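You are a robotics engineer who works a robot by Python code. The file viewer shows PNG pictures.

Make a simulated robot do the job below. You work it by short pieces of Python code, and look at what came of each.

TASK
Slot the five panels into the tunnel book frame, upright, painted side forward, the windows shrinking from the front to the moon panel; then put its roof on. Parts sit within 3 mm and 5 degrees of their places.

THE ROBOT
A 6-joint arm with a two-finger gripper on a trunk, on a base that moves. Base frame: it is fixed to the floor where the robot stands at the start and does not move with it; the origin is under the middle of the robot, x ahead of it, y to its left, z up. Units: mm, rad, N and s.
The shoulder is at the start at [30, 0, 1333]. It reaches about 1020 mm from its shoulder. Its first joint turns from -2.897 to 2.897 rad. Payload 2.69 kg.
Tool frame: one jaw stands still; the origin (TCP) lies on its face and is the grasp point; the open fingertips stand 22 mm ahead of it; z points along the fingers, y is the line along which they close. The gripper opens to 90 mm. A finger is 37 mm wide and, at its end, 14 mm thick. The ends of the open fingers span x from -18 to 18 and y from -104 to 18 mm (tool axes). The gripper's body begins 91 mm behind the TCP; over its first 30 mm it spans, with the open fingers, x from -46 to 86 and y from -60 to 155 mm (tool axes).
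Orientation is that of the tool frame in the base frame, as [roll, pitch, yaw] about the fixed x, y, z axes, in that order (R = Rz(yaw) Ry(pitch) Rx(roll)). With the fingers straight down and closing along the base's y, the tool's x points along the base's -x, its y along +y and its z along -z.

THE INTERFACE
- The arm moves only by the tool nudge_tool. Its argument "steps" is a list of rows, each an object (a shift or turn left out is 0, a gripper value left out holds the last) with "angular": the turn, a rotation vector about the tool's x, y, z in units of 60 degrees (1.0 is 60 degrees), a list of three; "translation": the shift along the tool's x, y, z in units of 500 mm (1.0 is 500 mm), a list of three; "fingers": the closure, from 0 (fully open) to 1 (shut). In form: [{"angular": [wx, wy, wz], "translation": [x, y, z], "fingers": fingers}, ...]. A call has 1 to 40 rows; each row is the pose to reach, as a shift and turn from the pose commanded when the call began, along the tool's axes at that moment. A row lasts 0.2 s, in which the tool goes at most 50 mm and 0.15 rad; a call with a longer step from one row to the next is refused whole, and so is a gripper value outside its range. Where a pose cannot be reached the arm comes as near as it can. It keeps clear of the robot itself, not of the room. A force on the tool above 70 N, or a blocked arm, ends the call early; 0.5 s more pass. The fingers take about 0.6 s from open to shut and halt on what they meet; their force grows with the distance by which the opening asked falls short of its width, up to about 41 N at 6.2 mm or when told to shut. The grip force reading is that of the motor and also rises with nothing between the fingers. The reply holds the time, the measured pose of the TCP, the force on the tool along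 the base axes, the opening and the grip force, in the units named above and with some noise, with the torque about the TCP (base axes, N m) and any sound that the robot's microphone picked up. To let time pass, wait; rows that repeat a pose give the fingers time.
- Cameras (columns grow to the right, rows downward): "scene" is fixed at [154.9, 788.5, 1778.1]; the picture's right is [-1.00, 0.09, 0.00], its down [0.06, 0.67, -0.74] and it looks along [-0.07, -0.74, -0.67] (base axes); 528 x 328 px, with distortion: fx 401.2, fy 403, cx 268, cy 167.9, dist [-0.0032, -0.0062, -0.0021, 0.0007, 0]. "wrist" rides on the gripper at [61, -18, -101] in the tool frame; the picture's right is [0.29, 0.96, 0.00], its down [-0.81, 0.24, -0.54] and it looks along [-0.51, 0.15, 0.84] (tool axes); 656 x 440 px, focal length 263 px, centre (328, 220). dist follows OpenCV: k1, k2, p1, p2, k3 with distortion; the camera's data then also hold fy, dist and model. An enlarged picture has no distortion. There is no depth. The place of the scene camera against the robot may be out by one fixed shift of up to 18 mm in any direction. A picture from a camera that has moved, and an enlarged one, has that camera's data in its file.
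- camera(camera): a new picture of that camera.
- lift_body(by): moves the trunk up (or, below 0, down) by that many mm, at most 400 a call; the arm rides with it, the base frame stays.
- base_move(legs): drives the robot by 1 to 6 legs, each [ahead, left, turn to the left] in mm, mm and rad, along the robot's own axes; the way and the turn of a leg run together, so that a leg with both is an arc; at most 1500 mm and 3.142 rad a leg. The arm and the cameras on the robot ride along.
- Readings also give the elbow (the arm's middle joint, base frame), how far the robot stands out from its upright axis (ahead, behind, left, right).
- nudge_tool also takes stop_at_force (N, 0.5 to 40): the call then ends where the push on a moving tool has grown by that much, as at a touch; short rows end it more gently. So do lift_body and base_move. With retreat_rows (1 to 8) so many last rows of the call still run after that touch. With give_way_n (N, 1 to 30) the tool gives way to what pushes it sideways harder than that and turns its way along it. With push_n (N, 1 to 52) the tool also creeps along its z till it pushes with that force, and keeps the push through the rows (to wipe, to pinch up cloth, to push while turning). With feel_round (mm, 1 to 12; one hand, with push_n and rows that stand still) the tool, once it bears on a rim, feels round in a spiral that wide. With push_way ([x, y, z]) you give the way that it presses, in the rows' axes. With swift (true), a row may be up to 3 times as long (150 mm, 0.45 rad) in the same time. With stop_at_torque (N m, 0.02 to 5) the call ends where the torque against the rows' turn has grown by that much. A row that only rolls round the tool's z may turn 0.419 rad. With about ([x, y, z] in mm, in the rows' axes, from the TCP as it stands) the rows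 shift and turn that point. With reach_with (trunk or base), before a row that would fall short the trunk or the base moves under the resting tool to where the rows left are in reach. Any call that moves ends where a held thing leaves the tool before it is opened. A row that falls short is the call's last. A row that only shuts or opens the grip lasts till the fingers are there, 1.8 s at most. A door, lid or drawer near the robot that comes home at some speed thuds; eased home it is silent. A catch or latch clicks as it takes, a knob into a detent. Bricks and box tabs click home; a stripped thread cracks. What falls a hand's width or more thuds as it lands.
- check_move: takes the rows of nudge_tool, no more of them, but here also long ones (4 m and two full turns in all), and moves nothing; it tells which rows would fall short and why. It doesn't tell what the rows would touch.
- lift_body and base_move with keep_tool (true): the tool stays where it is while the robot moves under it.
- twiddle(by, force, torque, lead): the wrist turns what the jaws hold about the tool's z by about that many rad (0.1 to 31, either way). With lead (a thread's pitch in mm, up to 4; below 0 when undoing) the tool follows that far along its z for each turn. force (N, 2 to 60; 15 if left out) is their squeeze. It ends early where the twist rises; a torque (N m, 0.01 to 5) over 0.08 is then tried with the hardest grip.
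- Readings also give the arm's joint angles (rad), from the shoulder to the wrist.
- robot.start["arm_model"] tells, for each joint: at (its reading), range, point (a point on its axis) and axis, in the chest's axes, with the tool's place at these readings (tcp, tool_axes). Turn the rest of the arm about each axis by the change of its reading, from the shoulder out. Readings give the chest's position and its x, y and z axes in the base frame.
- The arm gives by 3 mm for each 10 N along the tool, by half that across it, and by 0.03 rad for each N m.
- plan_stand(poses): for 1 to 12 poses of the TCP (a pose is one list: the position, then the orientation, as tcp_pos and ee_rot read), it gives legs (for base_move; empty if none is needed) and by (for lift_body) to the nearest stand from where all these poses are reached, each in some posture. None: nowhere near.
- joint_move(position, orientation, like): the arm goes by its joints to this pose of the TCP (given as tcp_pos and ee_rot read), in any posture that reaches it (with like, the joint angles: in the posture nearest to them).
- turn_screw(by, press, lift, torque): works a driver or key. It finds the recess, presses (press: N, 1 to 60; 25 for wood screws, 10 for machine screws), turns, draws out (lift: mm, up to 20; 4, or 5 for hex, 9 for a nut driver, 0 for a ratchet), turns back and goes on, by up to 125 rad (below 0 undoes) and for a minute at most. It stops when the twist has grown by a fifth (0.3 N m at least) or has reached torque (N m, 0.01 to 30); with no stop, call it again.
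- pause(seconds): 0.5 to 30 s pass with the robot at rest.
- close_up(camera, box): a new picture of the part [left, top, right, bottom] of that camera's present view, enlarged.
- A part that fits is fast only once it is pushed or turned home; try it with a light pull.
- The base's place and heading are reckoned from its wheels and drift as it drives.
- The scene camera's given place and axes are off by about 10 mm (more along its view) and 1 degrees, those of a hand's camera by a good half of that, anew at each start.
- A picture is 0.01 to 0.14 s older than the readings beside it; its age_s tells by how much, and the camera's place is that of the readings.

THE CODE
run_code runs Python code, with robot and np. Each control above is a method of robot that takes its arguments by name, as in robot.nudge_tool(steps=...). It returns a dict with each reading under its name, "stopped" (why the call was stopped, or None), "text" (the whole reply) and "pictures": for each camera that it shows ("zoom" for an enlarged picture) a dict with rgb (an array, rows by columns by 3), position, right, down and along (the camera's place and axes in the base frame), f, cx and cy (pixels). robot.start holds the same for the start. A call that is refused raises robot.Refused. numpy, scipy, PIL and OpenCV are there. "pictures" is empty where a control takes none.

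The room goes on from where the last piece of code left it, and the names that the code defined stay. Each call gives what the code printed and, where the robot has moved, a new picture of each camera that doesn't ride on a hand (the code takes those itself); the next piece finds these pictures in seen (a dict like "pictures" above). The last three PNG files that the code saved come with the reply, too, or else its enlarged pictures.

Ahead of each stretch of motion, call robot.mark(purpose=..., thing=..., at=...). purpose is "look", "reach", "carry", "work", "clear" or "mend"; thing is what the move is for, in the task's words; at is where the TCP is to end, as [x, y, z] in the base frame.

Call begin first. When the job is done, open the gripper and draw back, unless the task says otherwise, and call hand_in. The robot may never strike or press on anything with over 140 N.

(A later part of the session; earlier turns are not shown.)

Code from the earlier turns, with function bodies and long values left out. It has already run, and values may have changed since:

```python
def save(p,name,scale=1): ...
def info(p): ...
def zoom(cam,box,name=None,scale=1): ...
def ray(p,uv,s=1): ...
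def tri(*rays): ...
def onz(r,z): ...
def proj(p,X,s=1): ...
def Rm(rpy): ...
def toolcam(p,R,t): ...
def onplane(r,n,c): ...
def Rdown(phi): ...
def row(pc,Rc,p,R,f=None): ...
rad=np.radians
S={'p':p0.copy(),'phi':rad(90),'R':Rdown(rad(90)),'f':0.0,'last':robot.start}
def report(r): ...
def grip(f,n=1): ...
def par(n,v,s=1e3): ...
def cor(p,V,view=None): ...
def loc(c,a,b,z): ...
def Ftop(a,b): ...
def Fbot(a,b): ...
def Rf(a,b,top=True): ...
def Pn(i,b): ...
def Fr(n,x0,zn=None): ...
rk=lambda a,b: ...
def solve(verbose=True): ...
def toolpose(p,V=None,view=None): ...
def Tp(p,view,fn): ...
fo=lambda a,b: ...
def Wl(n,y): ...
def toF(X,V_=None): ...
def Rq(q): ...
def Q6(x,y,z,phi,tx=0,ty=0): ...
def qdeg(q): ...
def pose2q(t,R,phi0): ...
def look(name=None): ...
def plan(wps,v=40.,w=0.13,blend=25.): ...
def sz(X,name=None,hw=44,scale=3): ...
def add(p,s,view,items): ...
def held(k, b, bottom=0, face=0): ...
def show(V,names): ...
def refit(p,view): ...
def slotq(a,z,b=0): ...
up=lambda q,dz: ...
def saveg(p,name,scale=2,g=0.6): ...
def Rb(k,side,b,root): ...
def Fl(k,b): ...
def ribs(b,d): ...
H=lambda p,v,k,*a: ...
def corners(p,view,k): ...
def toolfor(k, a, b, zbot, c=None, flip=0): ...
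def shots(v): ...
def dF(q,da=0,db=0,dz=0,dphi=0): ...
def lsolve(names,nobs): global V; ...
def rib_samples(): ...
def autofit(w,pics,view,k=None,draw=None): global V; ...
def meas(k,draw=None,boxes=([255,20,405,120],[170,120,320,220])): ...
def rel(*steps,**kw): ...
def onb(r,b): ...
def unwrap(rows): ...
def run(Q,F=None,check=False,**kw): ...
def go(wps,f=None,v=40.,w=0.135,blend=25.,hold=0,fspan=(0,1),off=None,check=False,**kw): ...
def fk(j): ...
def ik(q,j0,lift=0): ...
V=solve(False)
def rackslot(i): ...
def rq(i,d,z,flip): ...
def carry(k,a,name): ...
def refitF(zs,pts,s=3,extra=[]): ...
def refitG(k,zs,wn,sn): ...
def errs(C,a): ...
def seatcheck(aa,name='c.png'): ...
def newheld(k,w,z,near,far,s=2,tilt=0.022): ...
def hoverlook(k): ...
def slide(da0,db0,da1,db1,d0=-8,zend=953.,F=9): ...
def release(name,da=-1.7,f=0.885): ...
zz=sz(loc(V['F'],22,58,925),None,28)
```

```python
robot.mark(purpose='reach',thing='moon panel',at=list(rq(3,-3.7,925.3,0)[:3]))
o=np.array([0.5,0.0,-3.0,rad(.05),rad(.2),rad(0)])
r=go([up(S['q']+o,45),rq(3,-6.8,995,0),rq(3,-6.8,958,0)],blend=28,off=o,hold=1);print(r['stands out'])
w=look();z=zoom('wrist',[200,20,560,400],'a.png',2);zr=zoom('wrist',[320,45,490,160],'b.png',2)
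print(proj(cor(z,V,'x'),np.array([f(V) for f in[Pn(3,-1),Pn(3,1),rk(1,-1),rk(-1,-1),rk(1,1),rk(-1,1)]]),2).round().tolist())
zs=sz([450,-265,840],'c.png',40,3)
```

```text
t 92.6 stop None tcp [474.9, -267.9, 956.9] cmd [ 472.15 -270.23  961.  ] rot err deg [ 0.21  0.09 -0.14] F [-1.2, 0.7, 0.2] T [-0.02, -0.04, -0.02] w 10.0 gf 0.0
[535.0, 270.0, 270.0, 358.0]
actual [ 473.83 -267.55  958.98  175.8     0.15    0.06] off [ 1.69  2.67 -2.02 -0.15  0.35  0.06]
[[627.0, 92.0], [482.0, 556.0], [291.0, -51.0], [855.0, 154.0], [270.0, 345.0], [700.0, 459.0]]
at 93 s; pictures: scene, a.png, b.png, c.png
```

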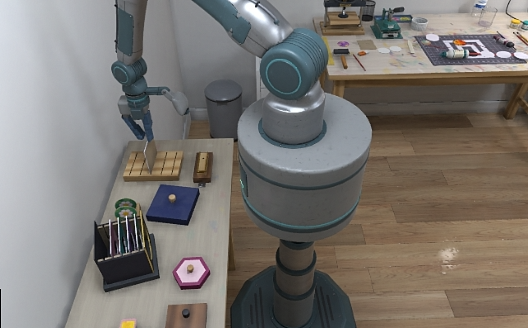

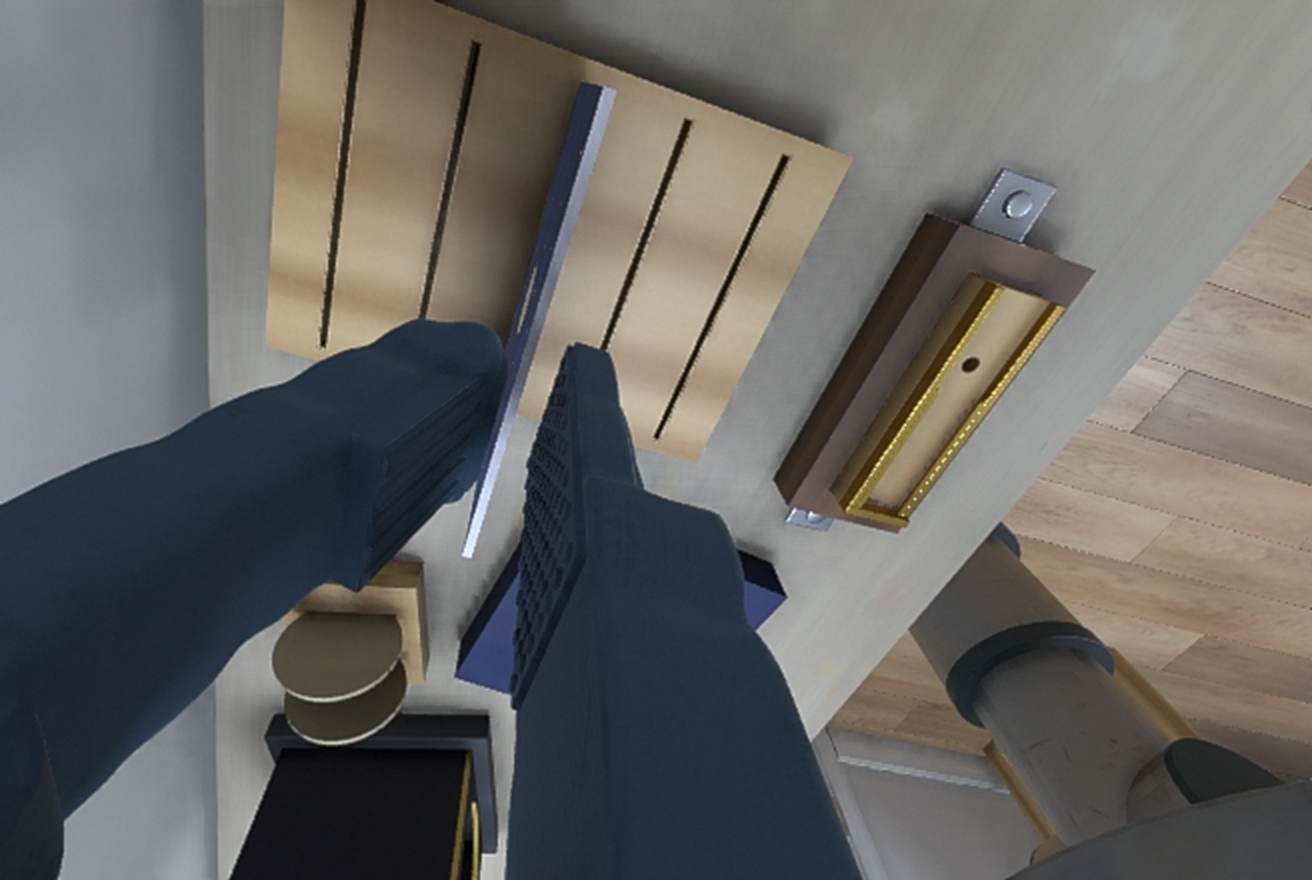

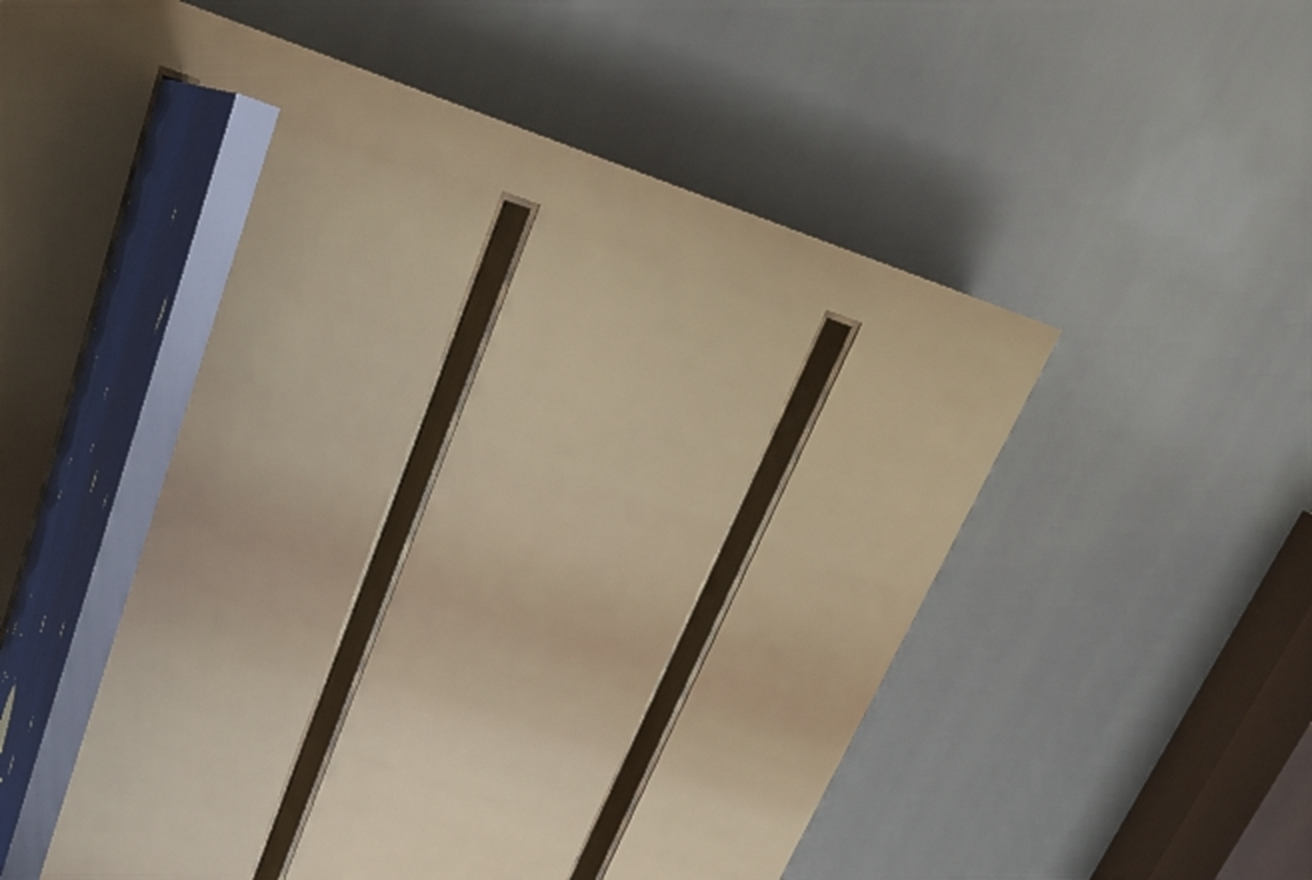

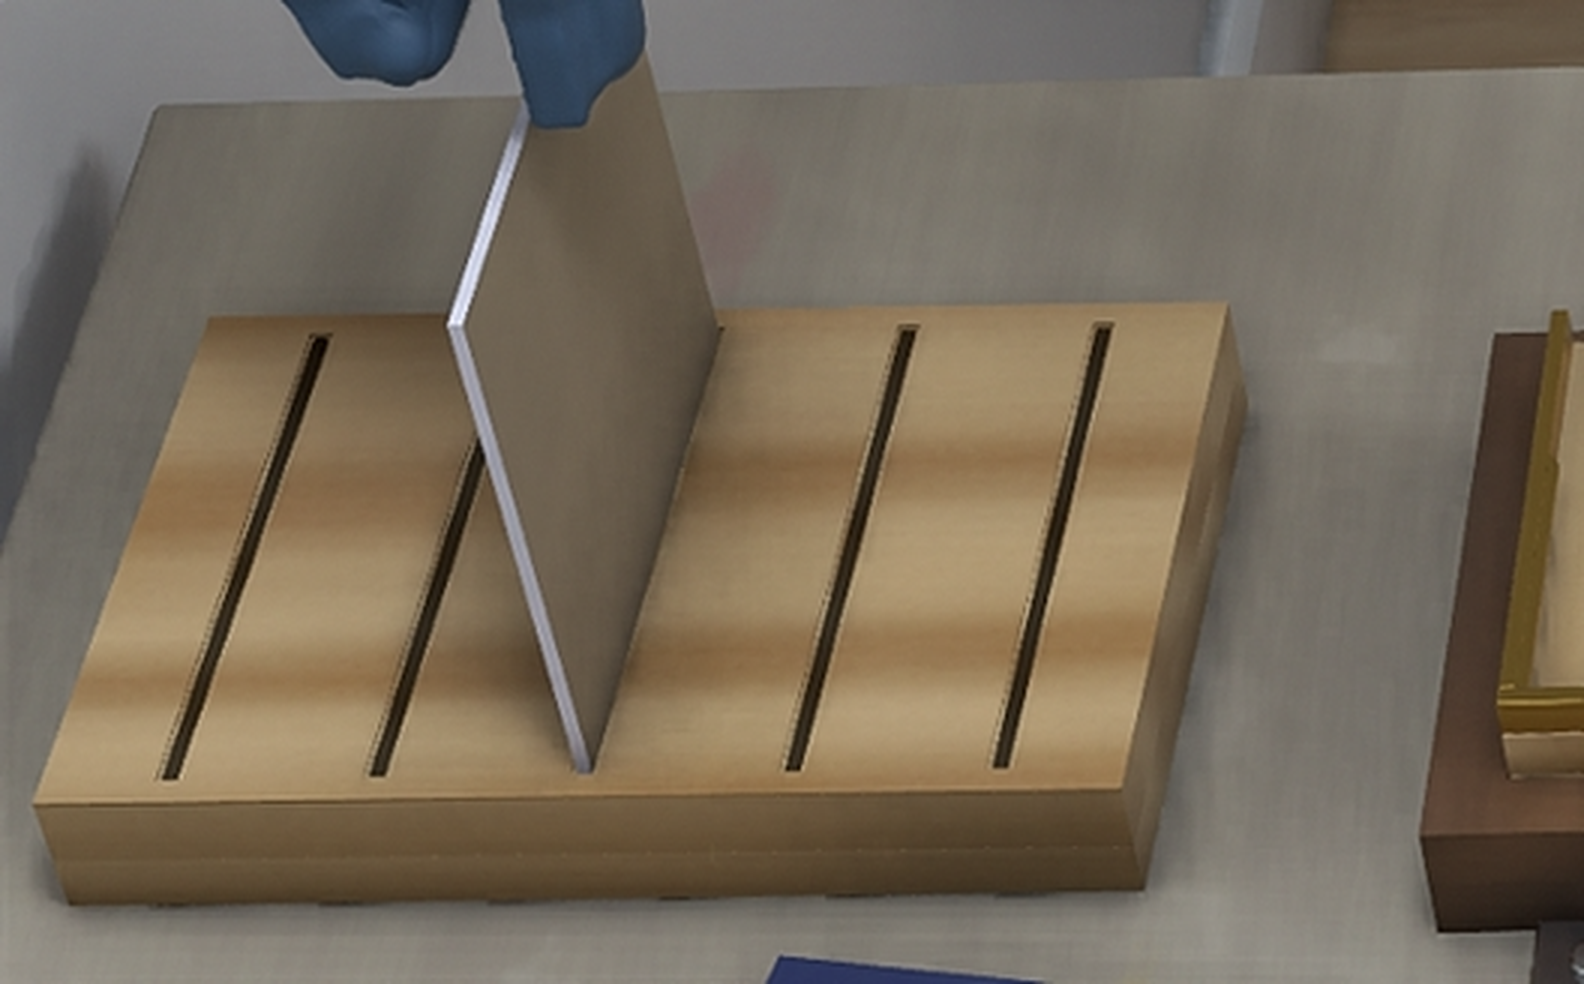

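```python
par('K',[479.4,-270.7,-0.069]);par('Kd',[36,2,59,93.5,63.7])
def Ks(i,b,s=0): return lambda V:loc(V['K'],(i-3)*V['Kd'][0]+s*V['Kd'][1],b*V['Kd'][2],V['rackz'][0])
def Kc(a,b): return lambda V:loc(V['K'],a*V['Kd'][3],b*V['Kd'][4],V['rackz'][0])
add(zs,3,None,[(Kc(1,-1),(209,317)),(Kc(1,1),(34,804)),(Kc(-1,1),(1121,788)),(Kc(-1,-1),(1227,303)),(Ks(1,-1),(1104,322)),(Ks(1,1),(1000,770)),(Ks(2,-1),(909,324)),(Ks(2,1),(792,773)),(Ks(5,-1),(322,333)),(Ks(5,1),(169,782)),(Pn(3,1),(455,327))])
add(z,2,'m0',[(Kc(-1,-1),(854,155)),(Kc(-1,1),(698,462)),(Kc(1,1),(266,347)),(Ks(1,1),(656,439)),(Ks(5,1),(322,348)),(Ks(4,-1),(477,41)),(Pn(3,1),(467,557))])
add(zr,2,'m0',[(Kc(-1,-1),(1063,328)),(Ks(1,-1,1),(826,310)),(Ks(1,-1,-1),(861,323)),(Ks(2,-1,1),(503,191)),(Ks(2,-1,-1),(540,205)),(Ks(3,-1,1),(160,65)),(Pn(3,-1),(258,100))])
lsolve(['K','Kd','P3','vtm0','vrm0'],3);show(V,['K','Kd','P3']);refit(w,'m0')
RY=np.degrees(V['K'][2]);rn=np.array([np.cos(rad(RY)),np.sin(rad(RY)),0]);rb=np.array([-rn[1],rn[0],0])
def rackslot(i): return loc(V['K'],(i-3)*V['Kd'][0],0,0)
def toK(X): return toF(X,{'F':V['K']})
print('moon top',toK(np.r_[V['P3'][:2],0]),'tool',toK(S['qa'][:3]))
```

```text
max resid [2.4, 2.2, 1.0]
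K [479.9944, -270.8936, -0.0744]
Kd [35.9512, 2.0216, 58.8484, 93.8681, 64.3651]
P3 [480.0471, -271.1258, -0.0762]
fitted [ 473.59 -268.27  958.22  175.81    0.11    0.07] off [ 1.44  1.95 -2.78 -0.14  0.31  0.07]
moon top [ 0.07 -0.23  0.  ] tool [ -6.59   2.14 958.22]
at 93 s; pictures: none, as the robot has not moved
```

```python
S['off'][1]-=0.9
go([rq(3,-4.6,949,0),rq(3,-4.3,932,0),rq(3,-3.6,925.0,0)],v=9,blend=4)
grip(1.0)
w=look();z=zoom('wrist',[200,20,560,400],'a.png',2);zr=zoom('wrist',[300,30,450,130]);saveg(zr,'b.png',2,.7)
```

```text
t 94.0 stop None tcp [476.0, -271.7, 922.9] cmd [ 474.96 -271.68  927.78] rot err deg [ 0.31  0.16 -0.07] F [0.3, 0.5, 0.8] T [0.03, 0.02, -0.02] w 10.0 gf 0.0
t 94.8 stop None tcp [476.1, -271.3, 923.2] cmd [ 474.96 -271.68  927.78] rot err deg [ 0.4  -0.26 -0.19] F [-0.1, 0.9, 0.4] T [-0.01, -0.04, -0.05] w 2.4 gf 36.5
    ['mean force: [0.18, 0.0, 0.05]']
actual [ 475.66 -271.25  924.44  175.8     0.04   -0.47] off [ 0.69  0.43 -3.34 -0.08  0.35 -0.39]
at 95 s; pictures: scene, a.png, b.png
```

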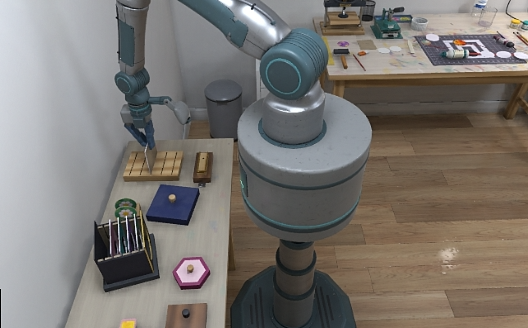

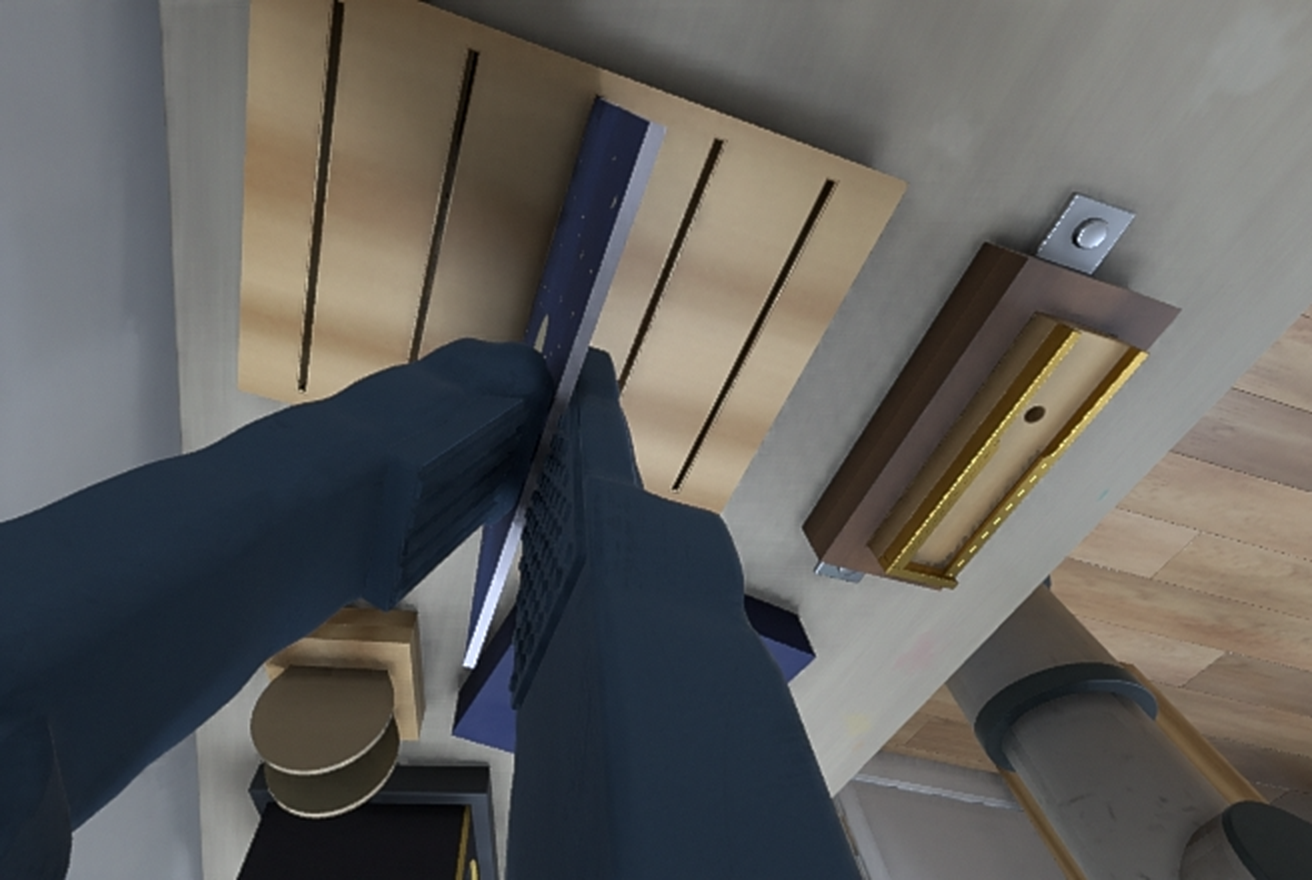

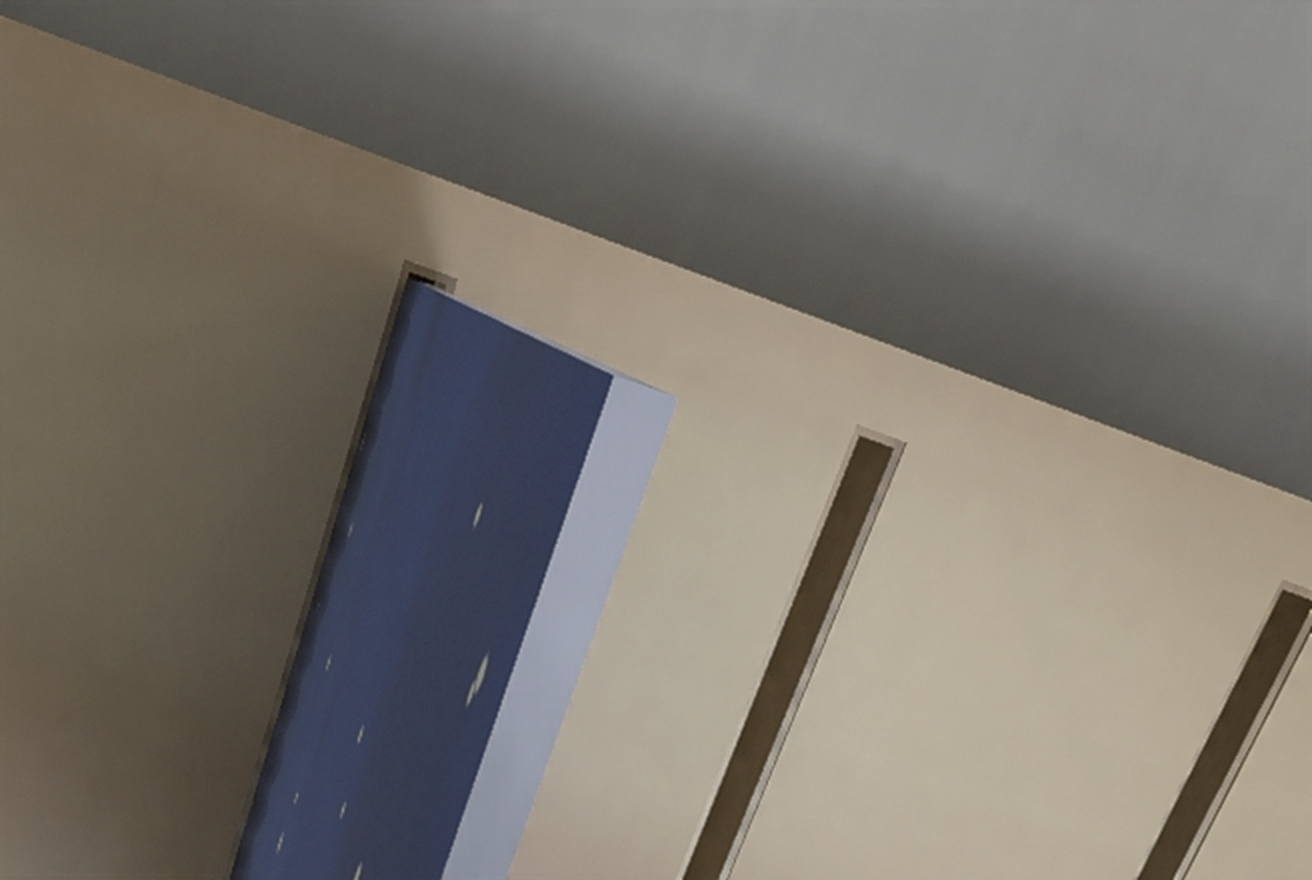

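```python
newheld('m',w,z,(658,125),(468,667),tilt=0.02)
def dK(q,da=0,db=0,dz=0): return q+np.r_[rn*da+rb*db+[0,0,dz],0,0,0]
q=S['q']+S['off'];qm=q.copy()
robot.mark(purpose='carry',thing="moon panel to the rack's front slot, to grip it from its painted side",at=list(dK(q,-72)[:3]))
go([dK(q,-0.8,0,32),dK(q,-72.2,0,32),dK(q,-72.2,0,17)],v=14,blend=12,hold=1)
def racklook(v):
    w=look();a=zoom('wrist',[255,20,405,120]);saveg(a,'a.png',2,.7);b=zoom('wrist',[130,95,350,240]);saveg(b,'b.png',2,.7);c=sz([420,-240,860],'c.png',40,3);return w,a,b,c
w,za,zb_,zs=racklook('m1')
```

```text
max resid [0.5]
Gm [-0.0331, -1.6407, -3.899, 0.02, -0.0014, 0.0043]
t 97.6 stop None tcp [404.4, -266.9, 941.0] cmd [ 402.96 -266.32  944.78] rot err deg [ 0.02  0.13 -0.13] F [-0.2, 0.2, -0.1] T [0.0, -0.03, 0.0] w 2.4 gf 36.7
actual [ 404.36 -266.11  941.35  175.84   -0.33    0.02] off [ 1.4   0.21 -3.43 -0.04 -0.02  0.09]
at 98 s; pictures: scene, a.png, b.png, c.png
```

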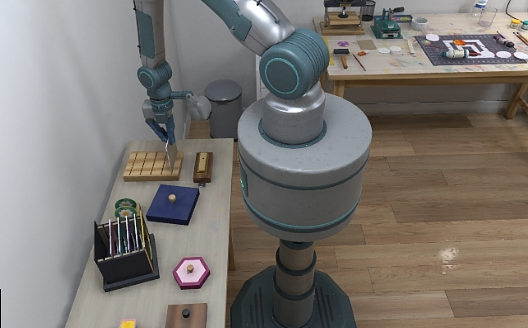

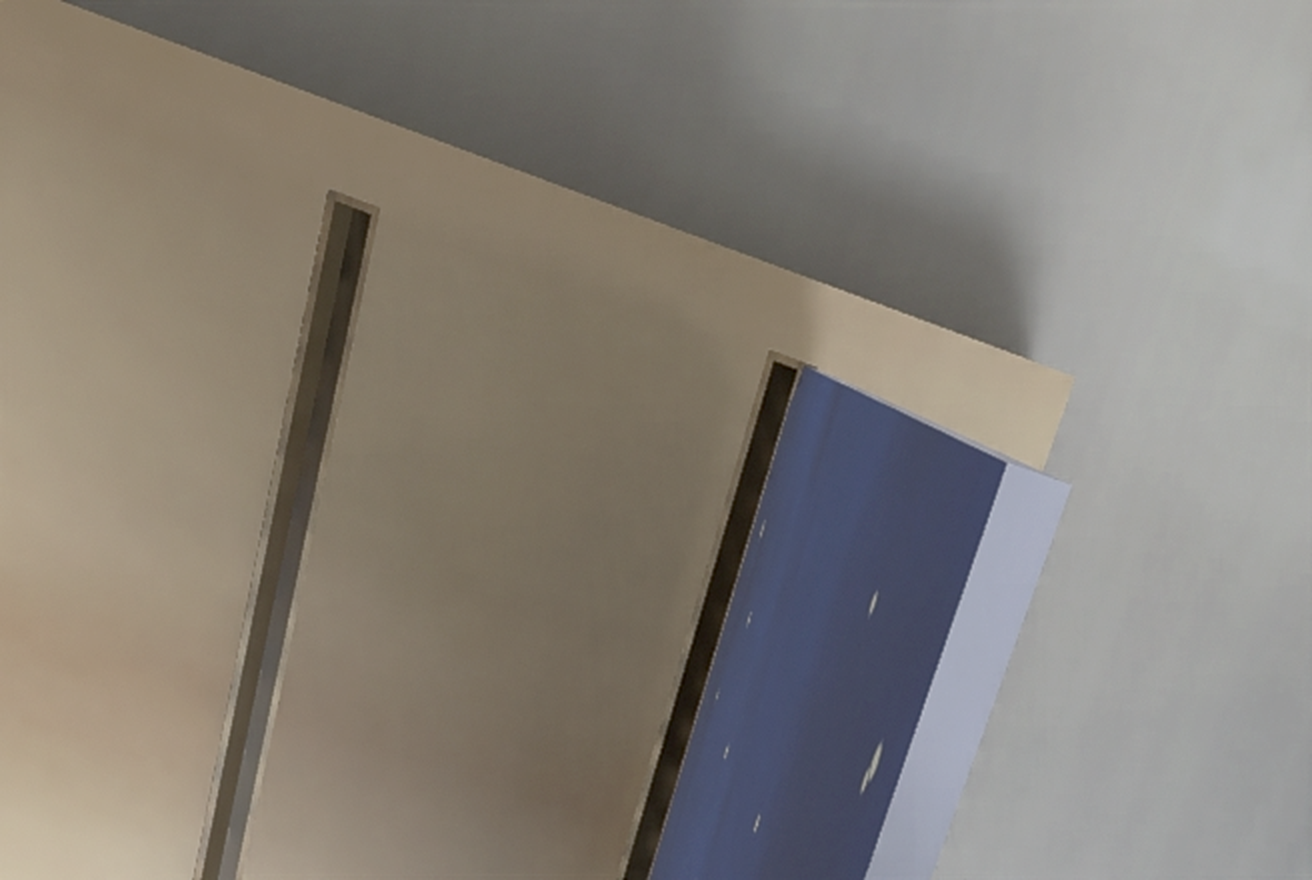

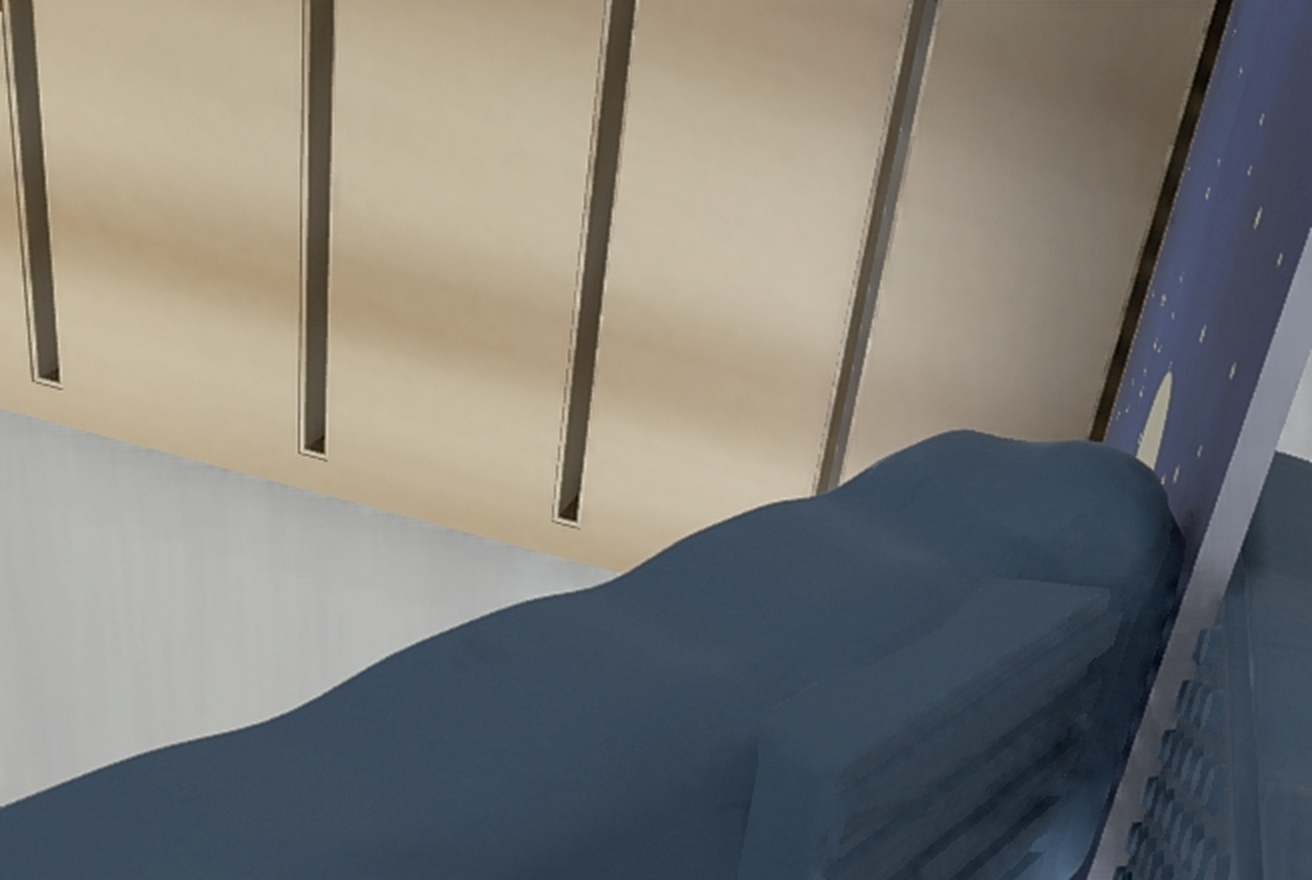

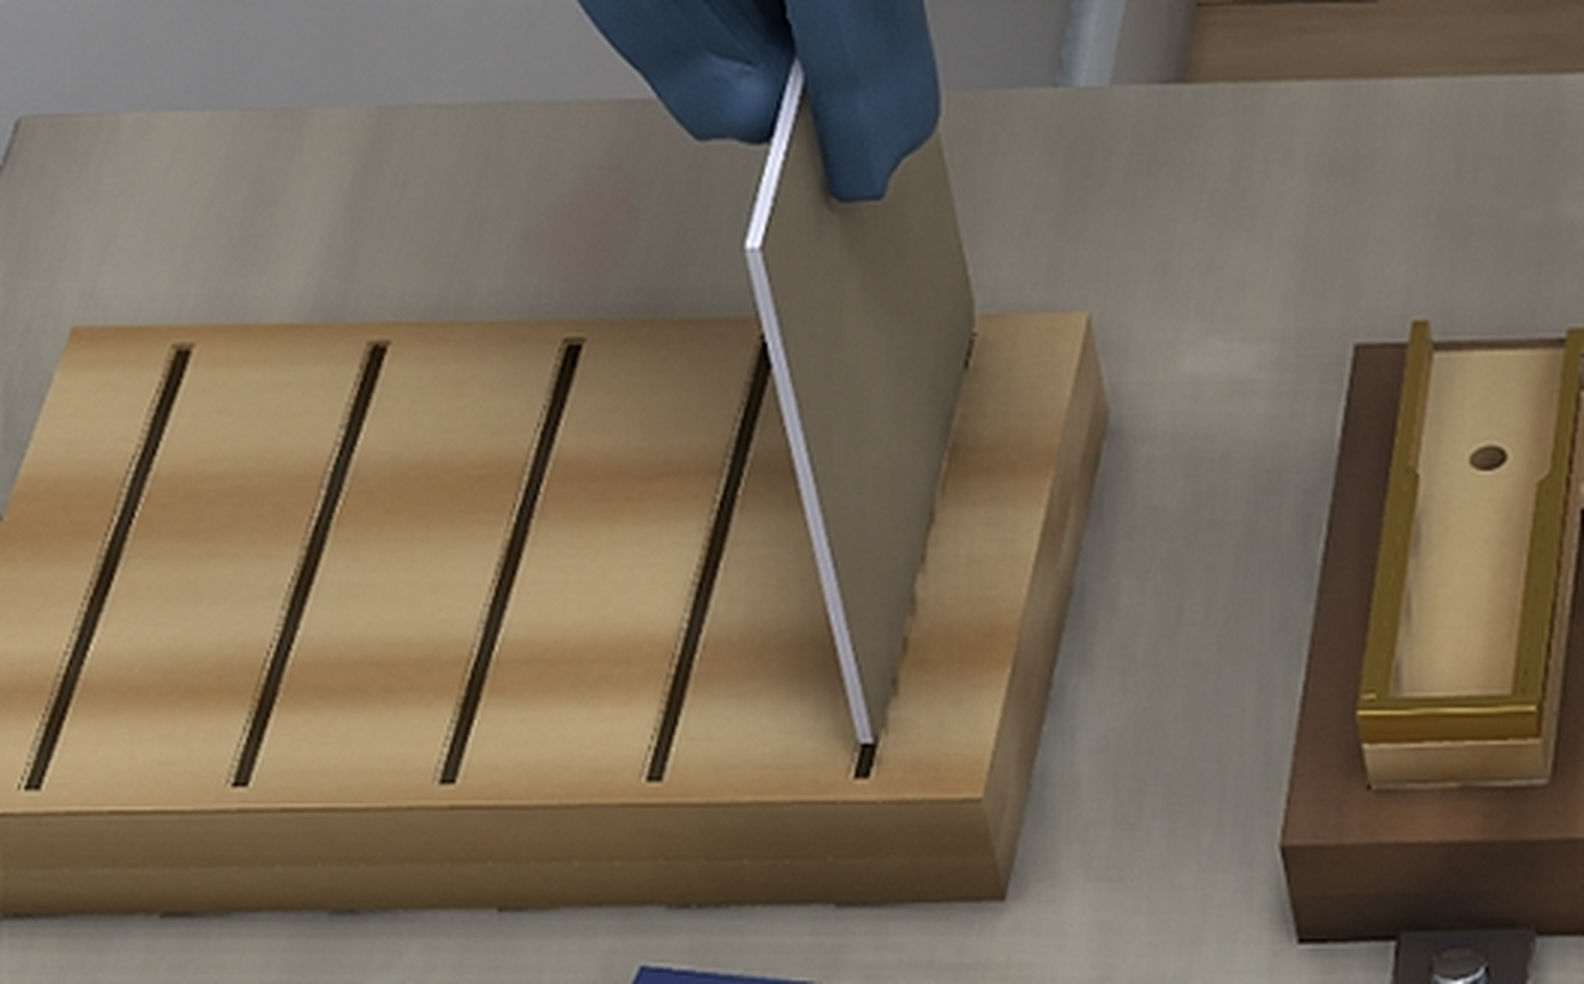

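```python
q=S['q']+S['off'];go([dK(q,1.6,0.2,-0.8)],v=2,hold=1)
w=look();za=zoom('wrist',[290,45,380,105]);saveg(za,'a.png',2,.7);zb_=zoom('wrist',[270,115,360,175]);saveg(zb_,'b.png',1,.7)
```

```text
t 98.5 stop None tcp [406.1, -266.1, 940.2] cmd [ 404.57 -266.24  943.98] rot err deg [ 0.03  0.24 -0.19] F [-0.1, -0.5, -0.2] T [-0.02, 0.01, 0.0] w 2.4 gf 37.7
actual [ 405.48 -265.21  940.55  175.78   -0.33    0.04] off [ 0.91  1.03 -3.43 -0.09 -0.03  0.11]
at 99 s; pictures: scene, a.png, b.png
```

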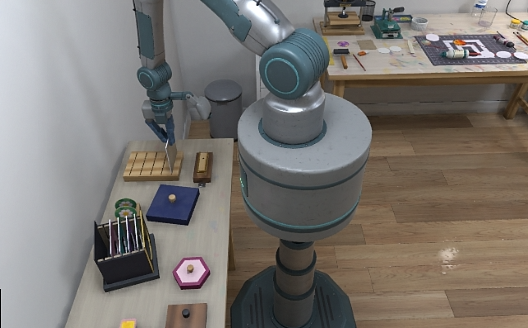

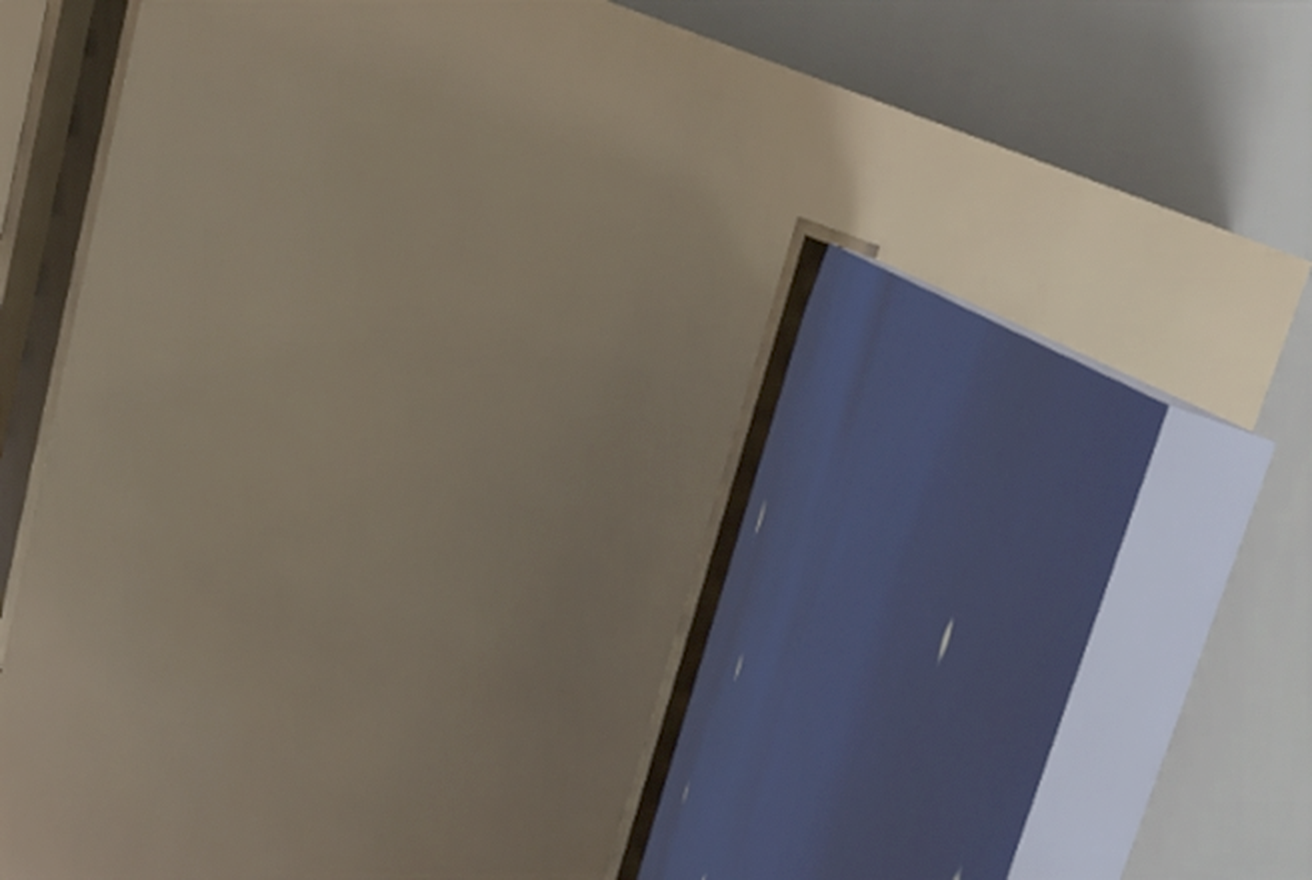

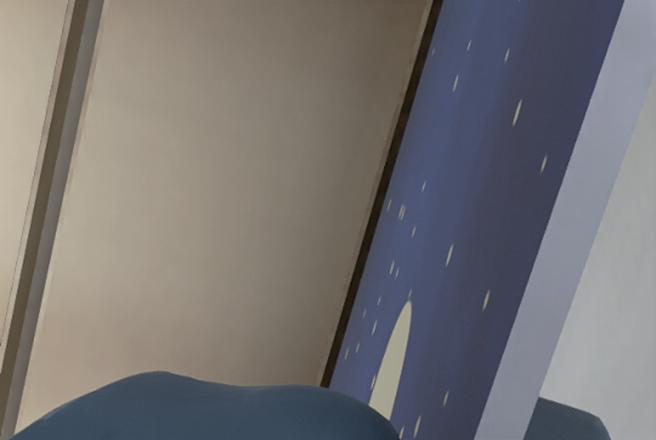

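```python
q=S['q']
Q=[dK(q,.7,.1,-.3),dK(q,.7,.1,-1.3),dK(q,.7,.1,-2.8),dK(q,.75,.1,-4.5),dK(q,.8,.1,-7),dK(q,.9,.1,-10),dK(q,1.0,.1,-13),dK(q,1.1,.1,-15),dK(q,1.1,.1,-15.7)]
r=run(Q,stop_at_force=7)
w=look();za=zoom('wrist',[290,45,380,105]);saveg(za,'a.png',1,.7);zs=sz([420,-240,860],'c.png',40,2)
```

```text
t 100.7 stop None tcp [407.6, -266.6, 924.2] cmd [ 405.68 -266.22  928.28] rot err deg [ 0.02  0.06 -0.19] F [-1.5, -0.2, -0.6] T [-0.07, 0.11, -0.01] w 2.4 gf 37.1
actual [ 407.76 -264.39  924.11  175.79   -0.26   -0.01] off [ 2.08  1.83 -4.17 -0.08  0.04  0.06]
at 101 s; pictures: scene, a.png, c.png
```

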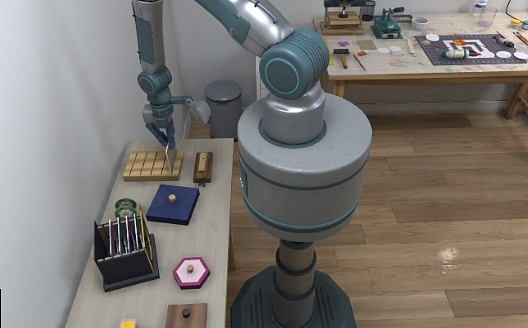

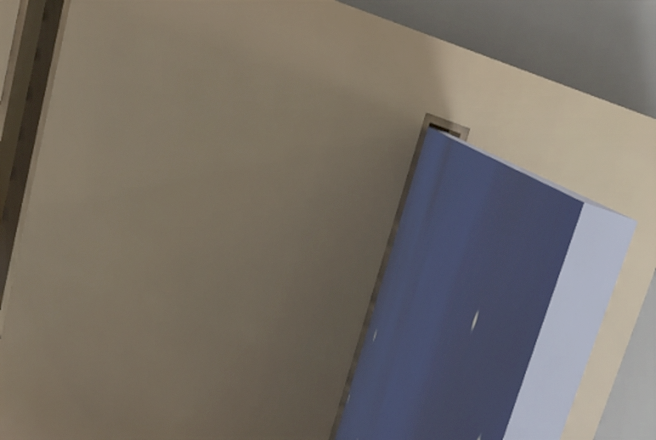

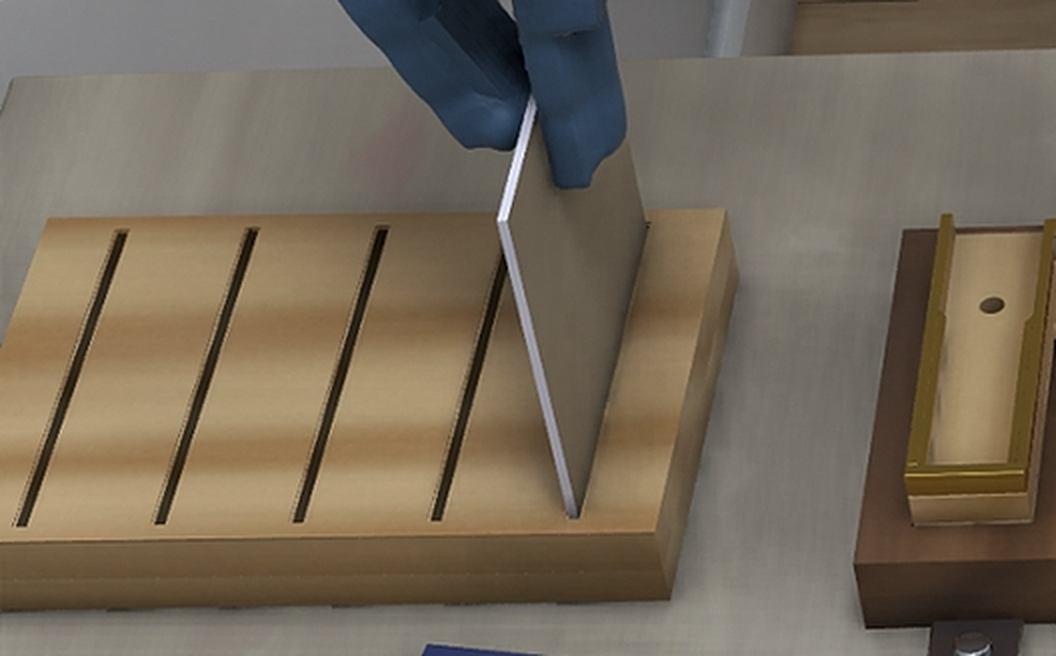

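```python
q=S['q']
robot.mark(purpose='clear',thing='moon panel',at=list(dK(q+S['off'],-4.5,0,0)[:3]))
run([q,dK(q,-1),dK(q,-3),dK(q,-4.5)],[0.87]*4)
robot.mark(purpose='reach',thing='moon panel, from its painted side',at=list(rq(1,3.3,925.3,1)[:3]))
o=np.array([2.0,0.3,-3.2,0,0,0]);q=S['q']+o
r=go([up(q,48),rq(1,6,968,1),rq(1,6,958,1)],blend=14,off=o,hold=1);print(r['stands out'])
w=look();z=zoom('wrist',[200,20,560,400],'a.png',2)
print(proj(cor(z,V,'x'),np.array([f(V) for f in[Kc(-1,1),Kc(1,1),Kc(1,-1),Ks(5,-1),Ks(5,1),Ks(2,1)]]),2).round().tolist())
```

```text
t 102.4 stop None tcp [402.9, -265.8, 923.4] cmd [ 401.19 -265.88  928.28] rot err deg [ 0.02  0.13 -0.19] F [0.4, 0.4, 0.6] T [0.0, 0.01, -0.03] w 12.0 gf 0.0
t 108.2 stop None tcp [415.1, -266.8, 955.3] cmd [ 412.27 -266.3   961.2 ] rot err deg [0.24 0.19 0.15] F [0.8, 0.6, -0.3] T [-0.02, -0.01, -0.02] w 12.0 gf 0.0
[584.0, 270.0, 270.0, 336.0]
actual [ 413.45 -266.99  956.75   -4.02    0.19    0.18] off [ 1.17 -0.7  -4.45  0.24  0.19  0.18]
[[530.0, 44.0], [1035.0, 232.0], [841.0, 509.0], [805.0, 488.0], [972.0, 228.0], [694.0, 126.0]]
at 108 s; pictures: scene, a.png
```

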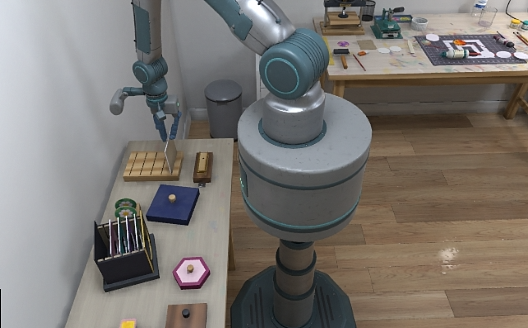

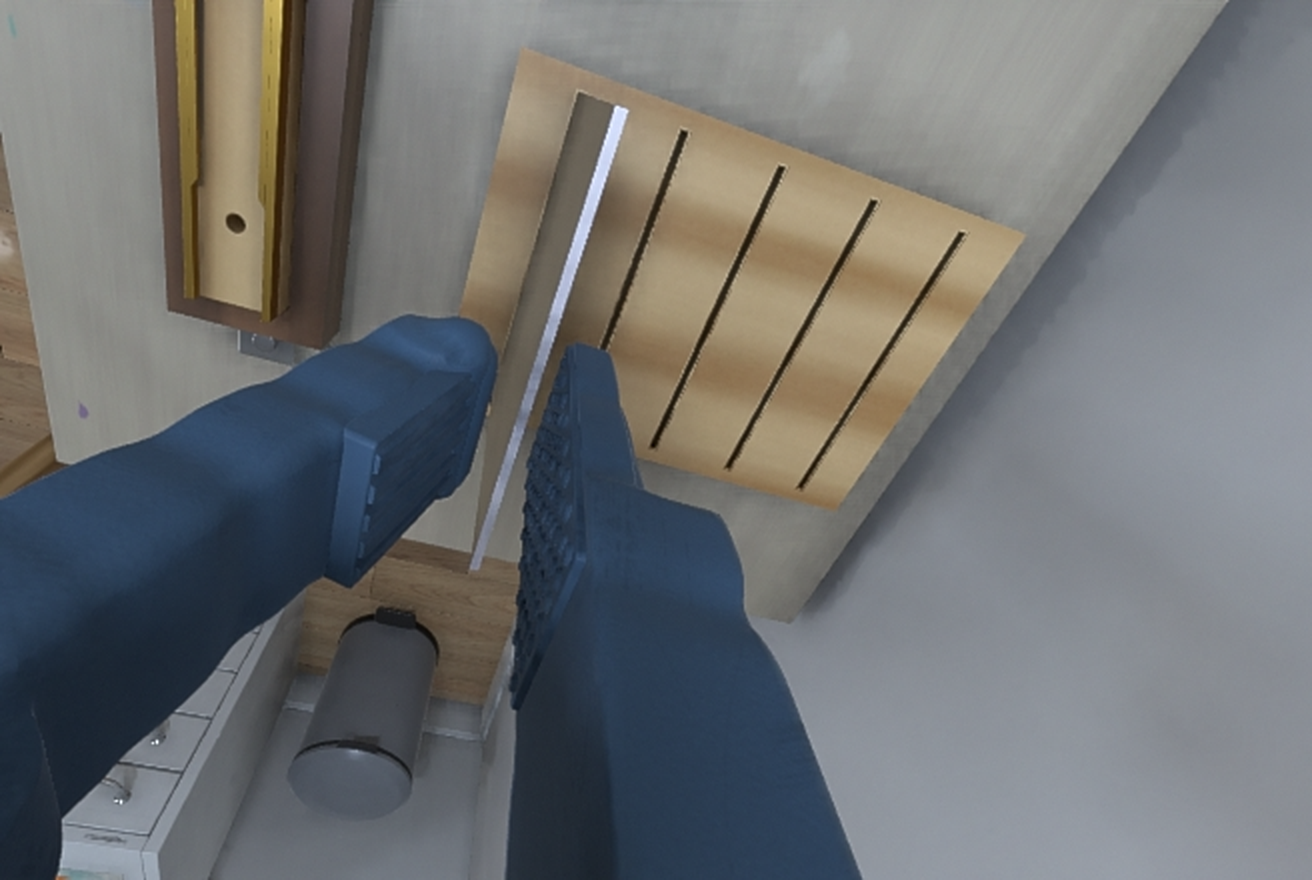

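```python
add(z,2,'n0',[(Kc(-1,1),(522,47)),(Kc(1,1),(1027,235)),(Kc(1,-1),(834,511)),(Ks(5,-1),(799,490)),(Ks(5,1),(964,231)),(Ks(2,1),(685,128)),(Pn(1,1),(622,108)),(Pn(1,-1),(474,570))])
lsolve(['P1','vtn0','vrn0'],1);refit(w,'n0');pk=toK(np.r_[V['P1'][:2],0]);print('moon top',pk,'tool',toK(S['qa'][:3]))
d=pk[0]+71.9+1.25+3
S['off'][1]+=0.5
go([rq(1,d,949,1),rq(1,d-.5,932,1),rq(1,3.5,925.5,1)],v=9,blend=4)
grip(1.0)
w=look();z=zoom('wrist',[200,20,560,400],'a.png',2)
```

```text
max resid [1.1]
fitted [ 415.86 -265.72  956.36   -3.99    0.22    0.14] off [ 3.59  0.58 -4.84  0.27  0.22  0.14]
moon top [-68.25   0.62   0.  ] tool [-64.34   0.4  956.36]
t 109.8 stop None tcp [409.6, -267.4, 927.4] cmd [ 408.19 -266.89  930.34] rot err deg [-0.02 -0.04  0.07] F [-0.6, 0.8, 0.0] T [0.01, -0.01, -0.01] w 12.0 gf 0.0
t 110.5 stop None tcp [410.6, -268.3, 925.9] cmd [ 408.19 -266.89  930.34] rot err deg [0.04 0.07 0.07] F [-1.2, -0.5, 0.6] T [-0.06, 0.0, 0.01] w 2.3 gf 36.7
    ['mean force: [0.23, 0.03, 0.03]']
actual [ 410.35 -268.2   926.41   -4.46   -0.26   -0.1 ] off [ 2.15 -1.31 -3.92  0.07 -0.04  0.05]
at 110 s; pictures: scene, a.png
```

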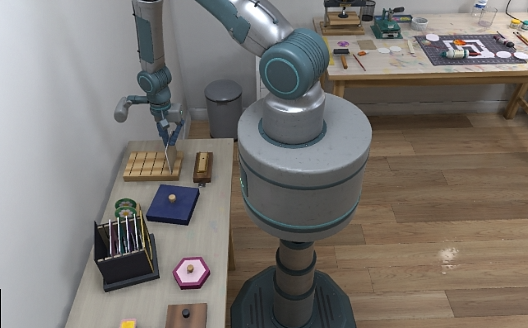

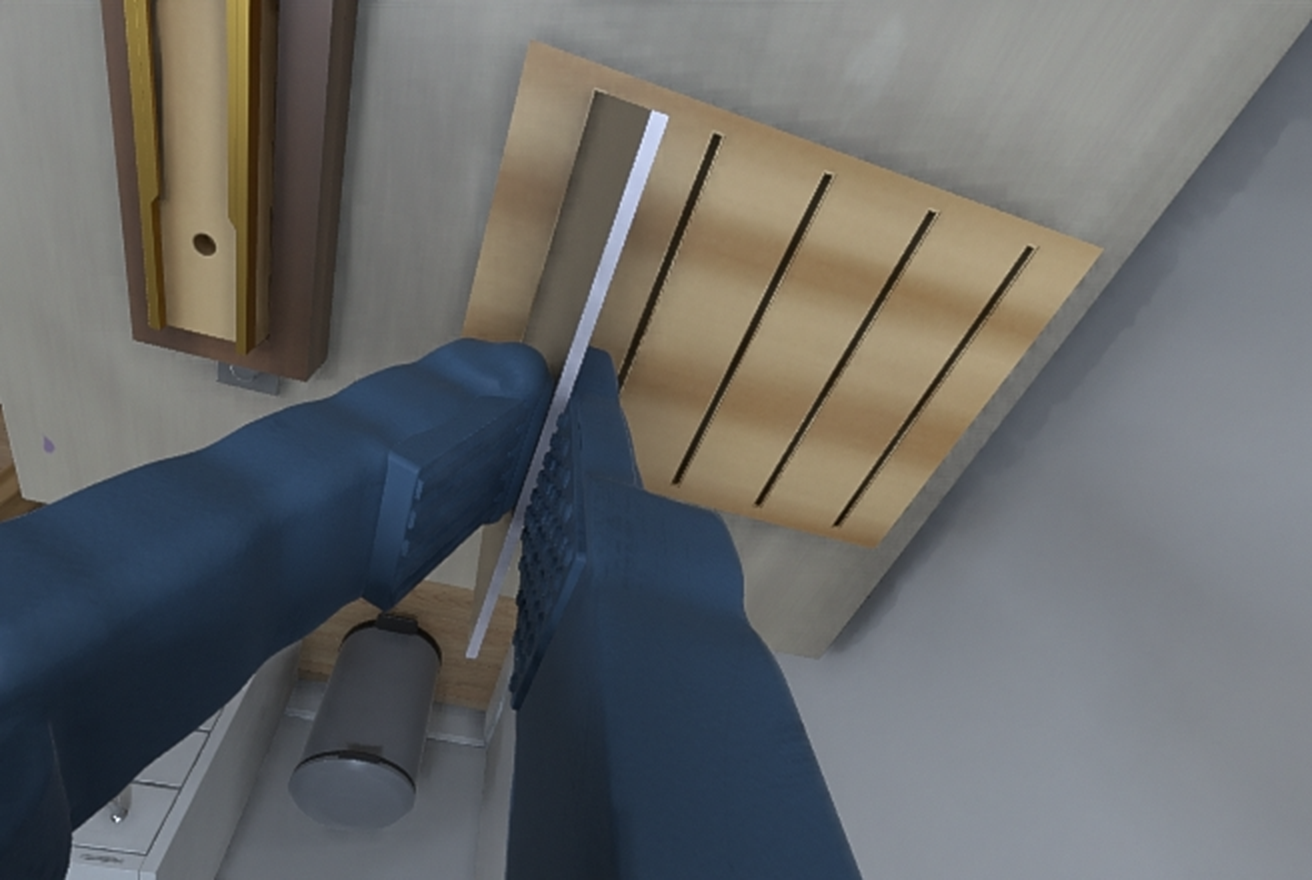

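```python
newheld('n',w,z,(661,114),(471,657),tilt=0.024)
OF=np.array([1.5,-1.6,-3.3,rad(-0.3),rad(0.15),rad(0)])
tq=toolfor('n',44,0,926.5);top=tq.copy();top[2]=1085;q=S['q']+OF;mid=(q+top)/2;mid[2]=1085
wps=[up(q,75),mid,top,tq]
Q=go(wps,off=OF,v=38,blend=30,hold=1,check=True)
pts=np.array([[35,171,-130],[-35,171,-130],[86,-30,-110],[-46,-63,-110],[46,-63,-110],[-50,0,-110]])
print('least wall gap',min((640+0.055*X[1]-X[0]) for q_ in Q for X in q_[:3]+pts@Rq(q_).T))
robot.mark(purpose='carry',thing='moon panel into the last slot',at=[tq[0],tq[1],958.])
go(wps,off=OF,v=38,blend=30,hold=1)
zs=hoverlook('n')
```

```text
max resid [1.1]
Gn [1.3058, -1.5759, -2.1539, 0.024, -0.001, 0.0046]
32 every row is in reach
least wall gap 29.606095238929015
t 118.1 stop None tcp [544.7, 134.7, 1035.5] cmd [ 541.94  134.94 1040.17] rot err deg [ 0.03 -0.05 -0.11] F [-0.4, 0.6, 1.6] T [-0.03, 0.01, 0.02] w 2.3 gf 36.8
edges [54, 0] rms px 0.47 corr [ 0.83 -1.33 -0.87]
fitted [ 543.08  136.27 1036.88  193.02   -0.46    1.38] off [ 1.14  1.33 -3.29  0.08  0.04  0.05]
foot near/far, top near/far [ 44.54 -55.05 926.6 ] [ 43.77  60.63 926.43] [  44.67  -54.89 1039.08] [  43.9    60.79 1038.91]
[[1017.0, 421.0], [1080.0, 445.0], [789.0, 344.0]]
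[[389.0, 502.0], [590.0, 897.0]]
frame [[1128.0, 203.0], [1183.0, 725.0], [472.0, 352.0], [468.0, 901.0]]
at 118 s; pictures: scene, a.png, c.png
```

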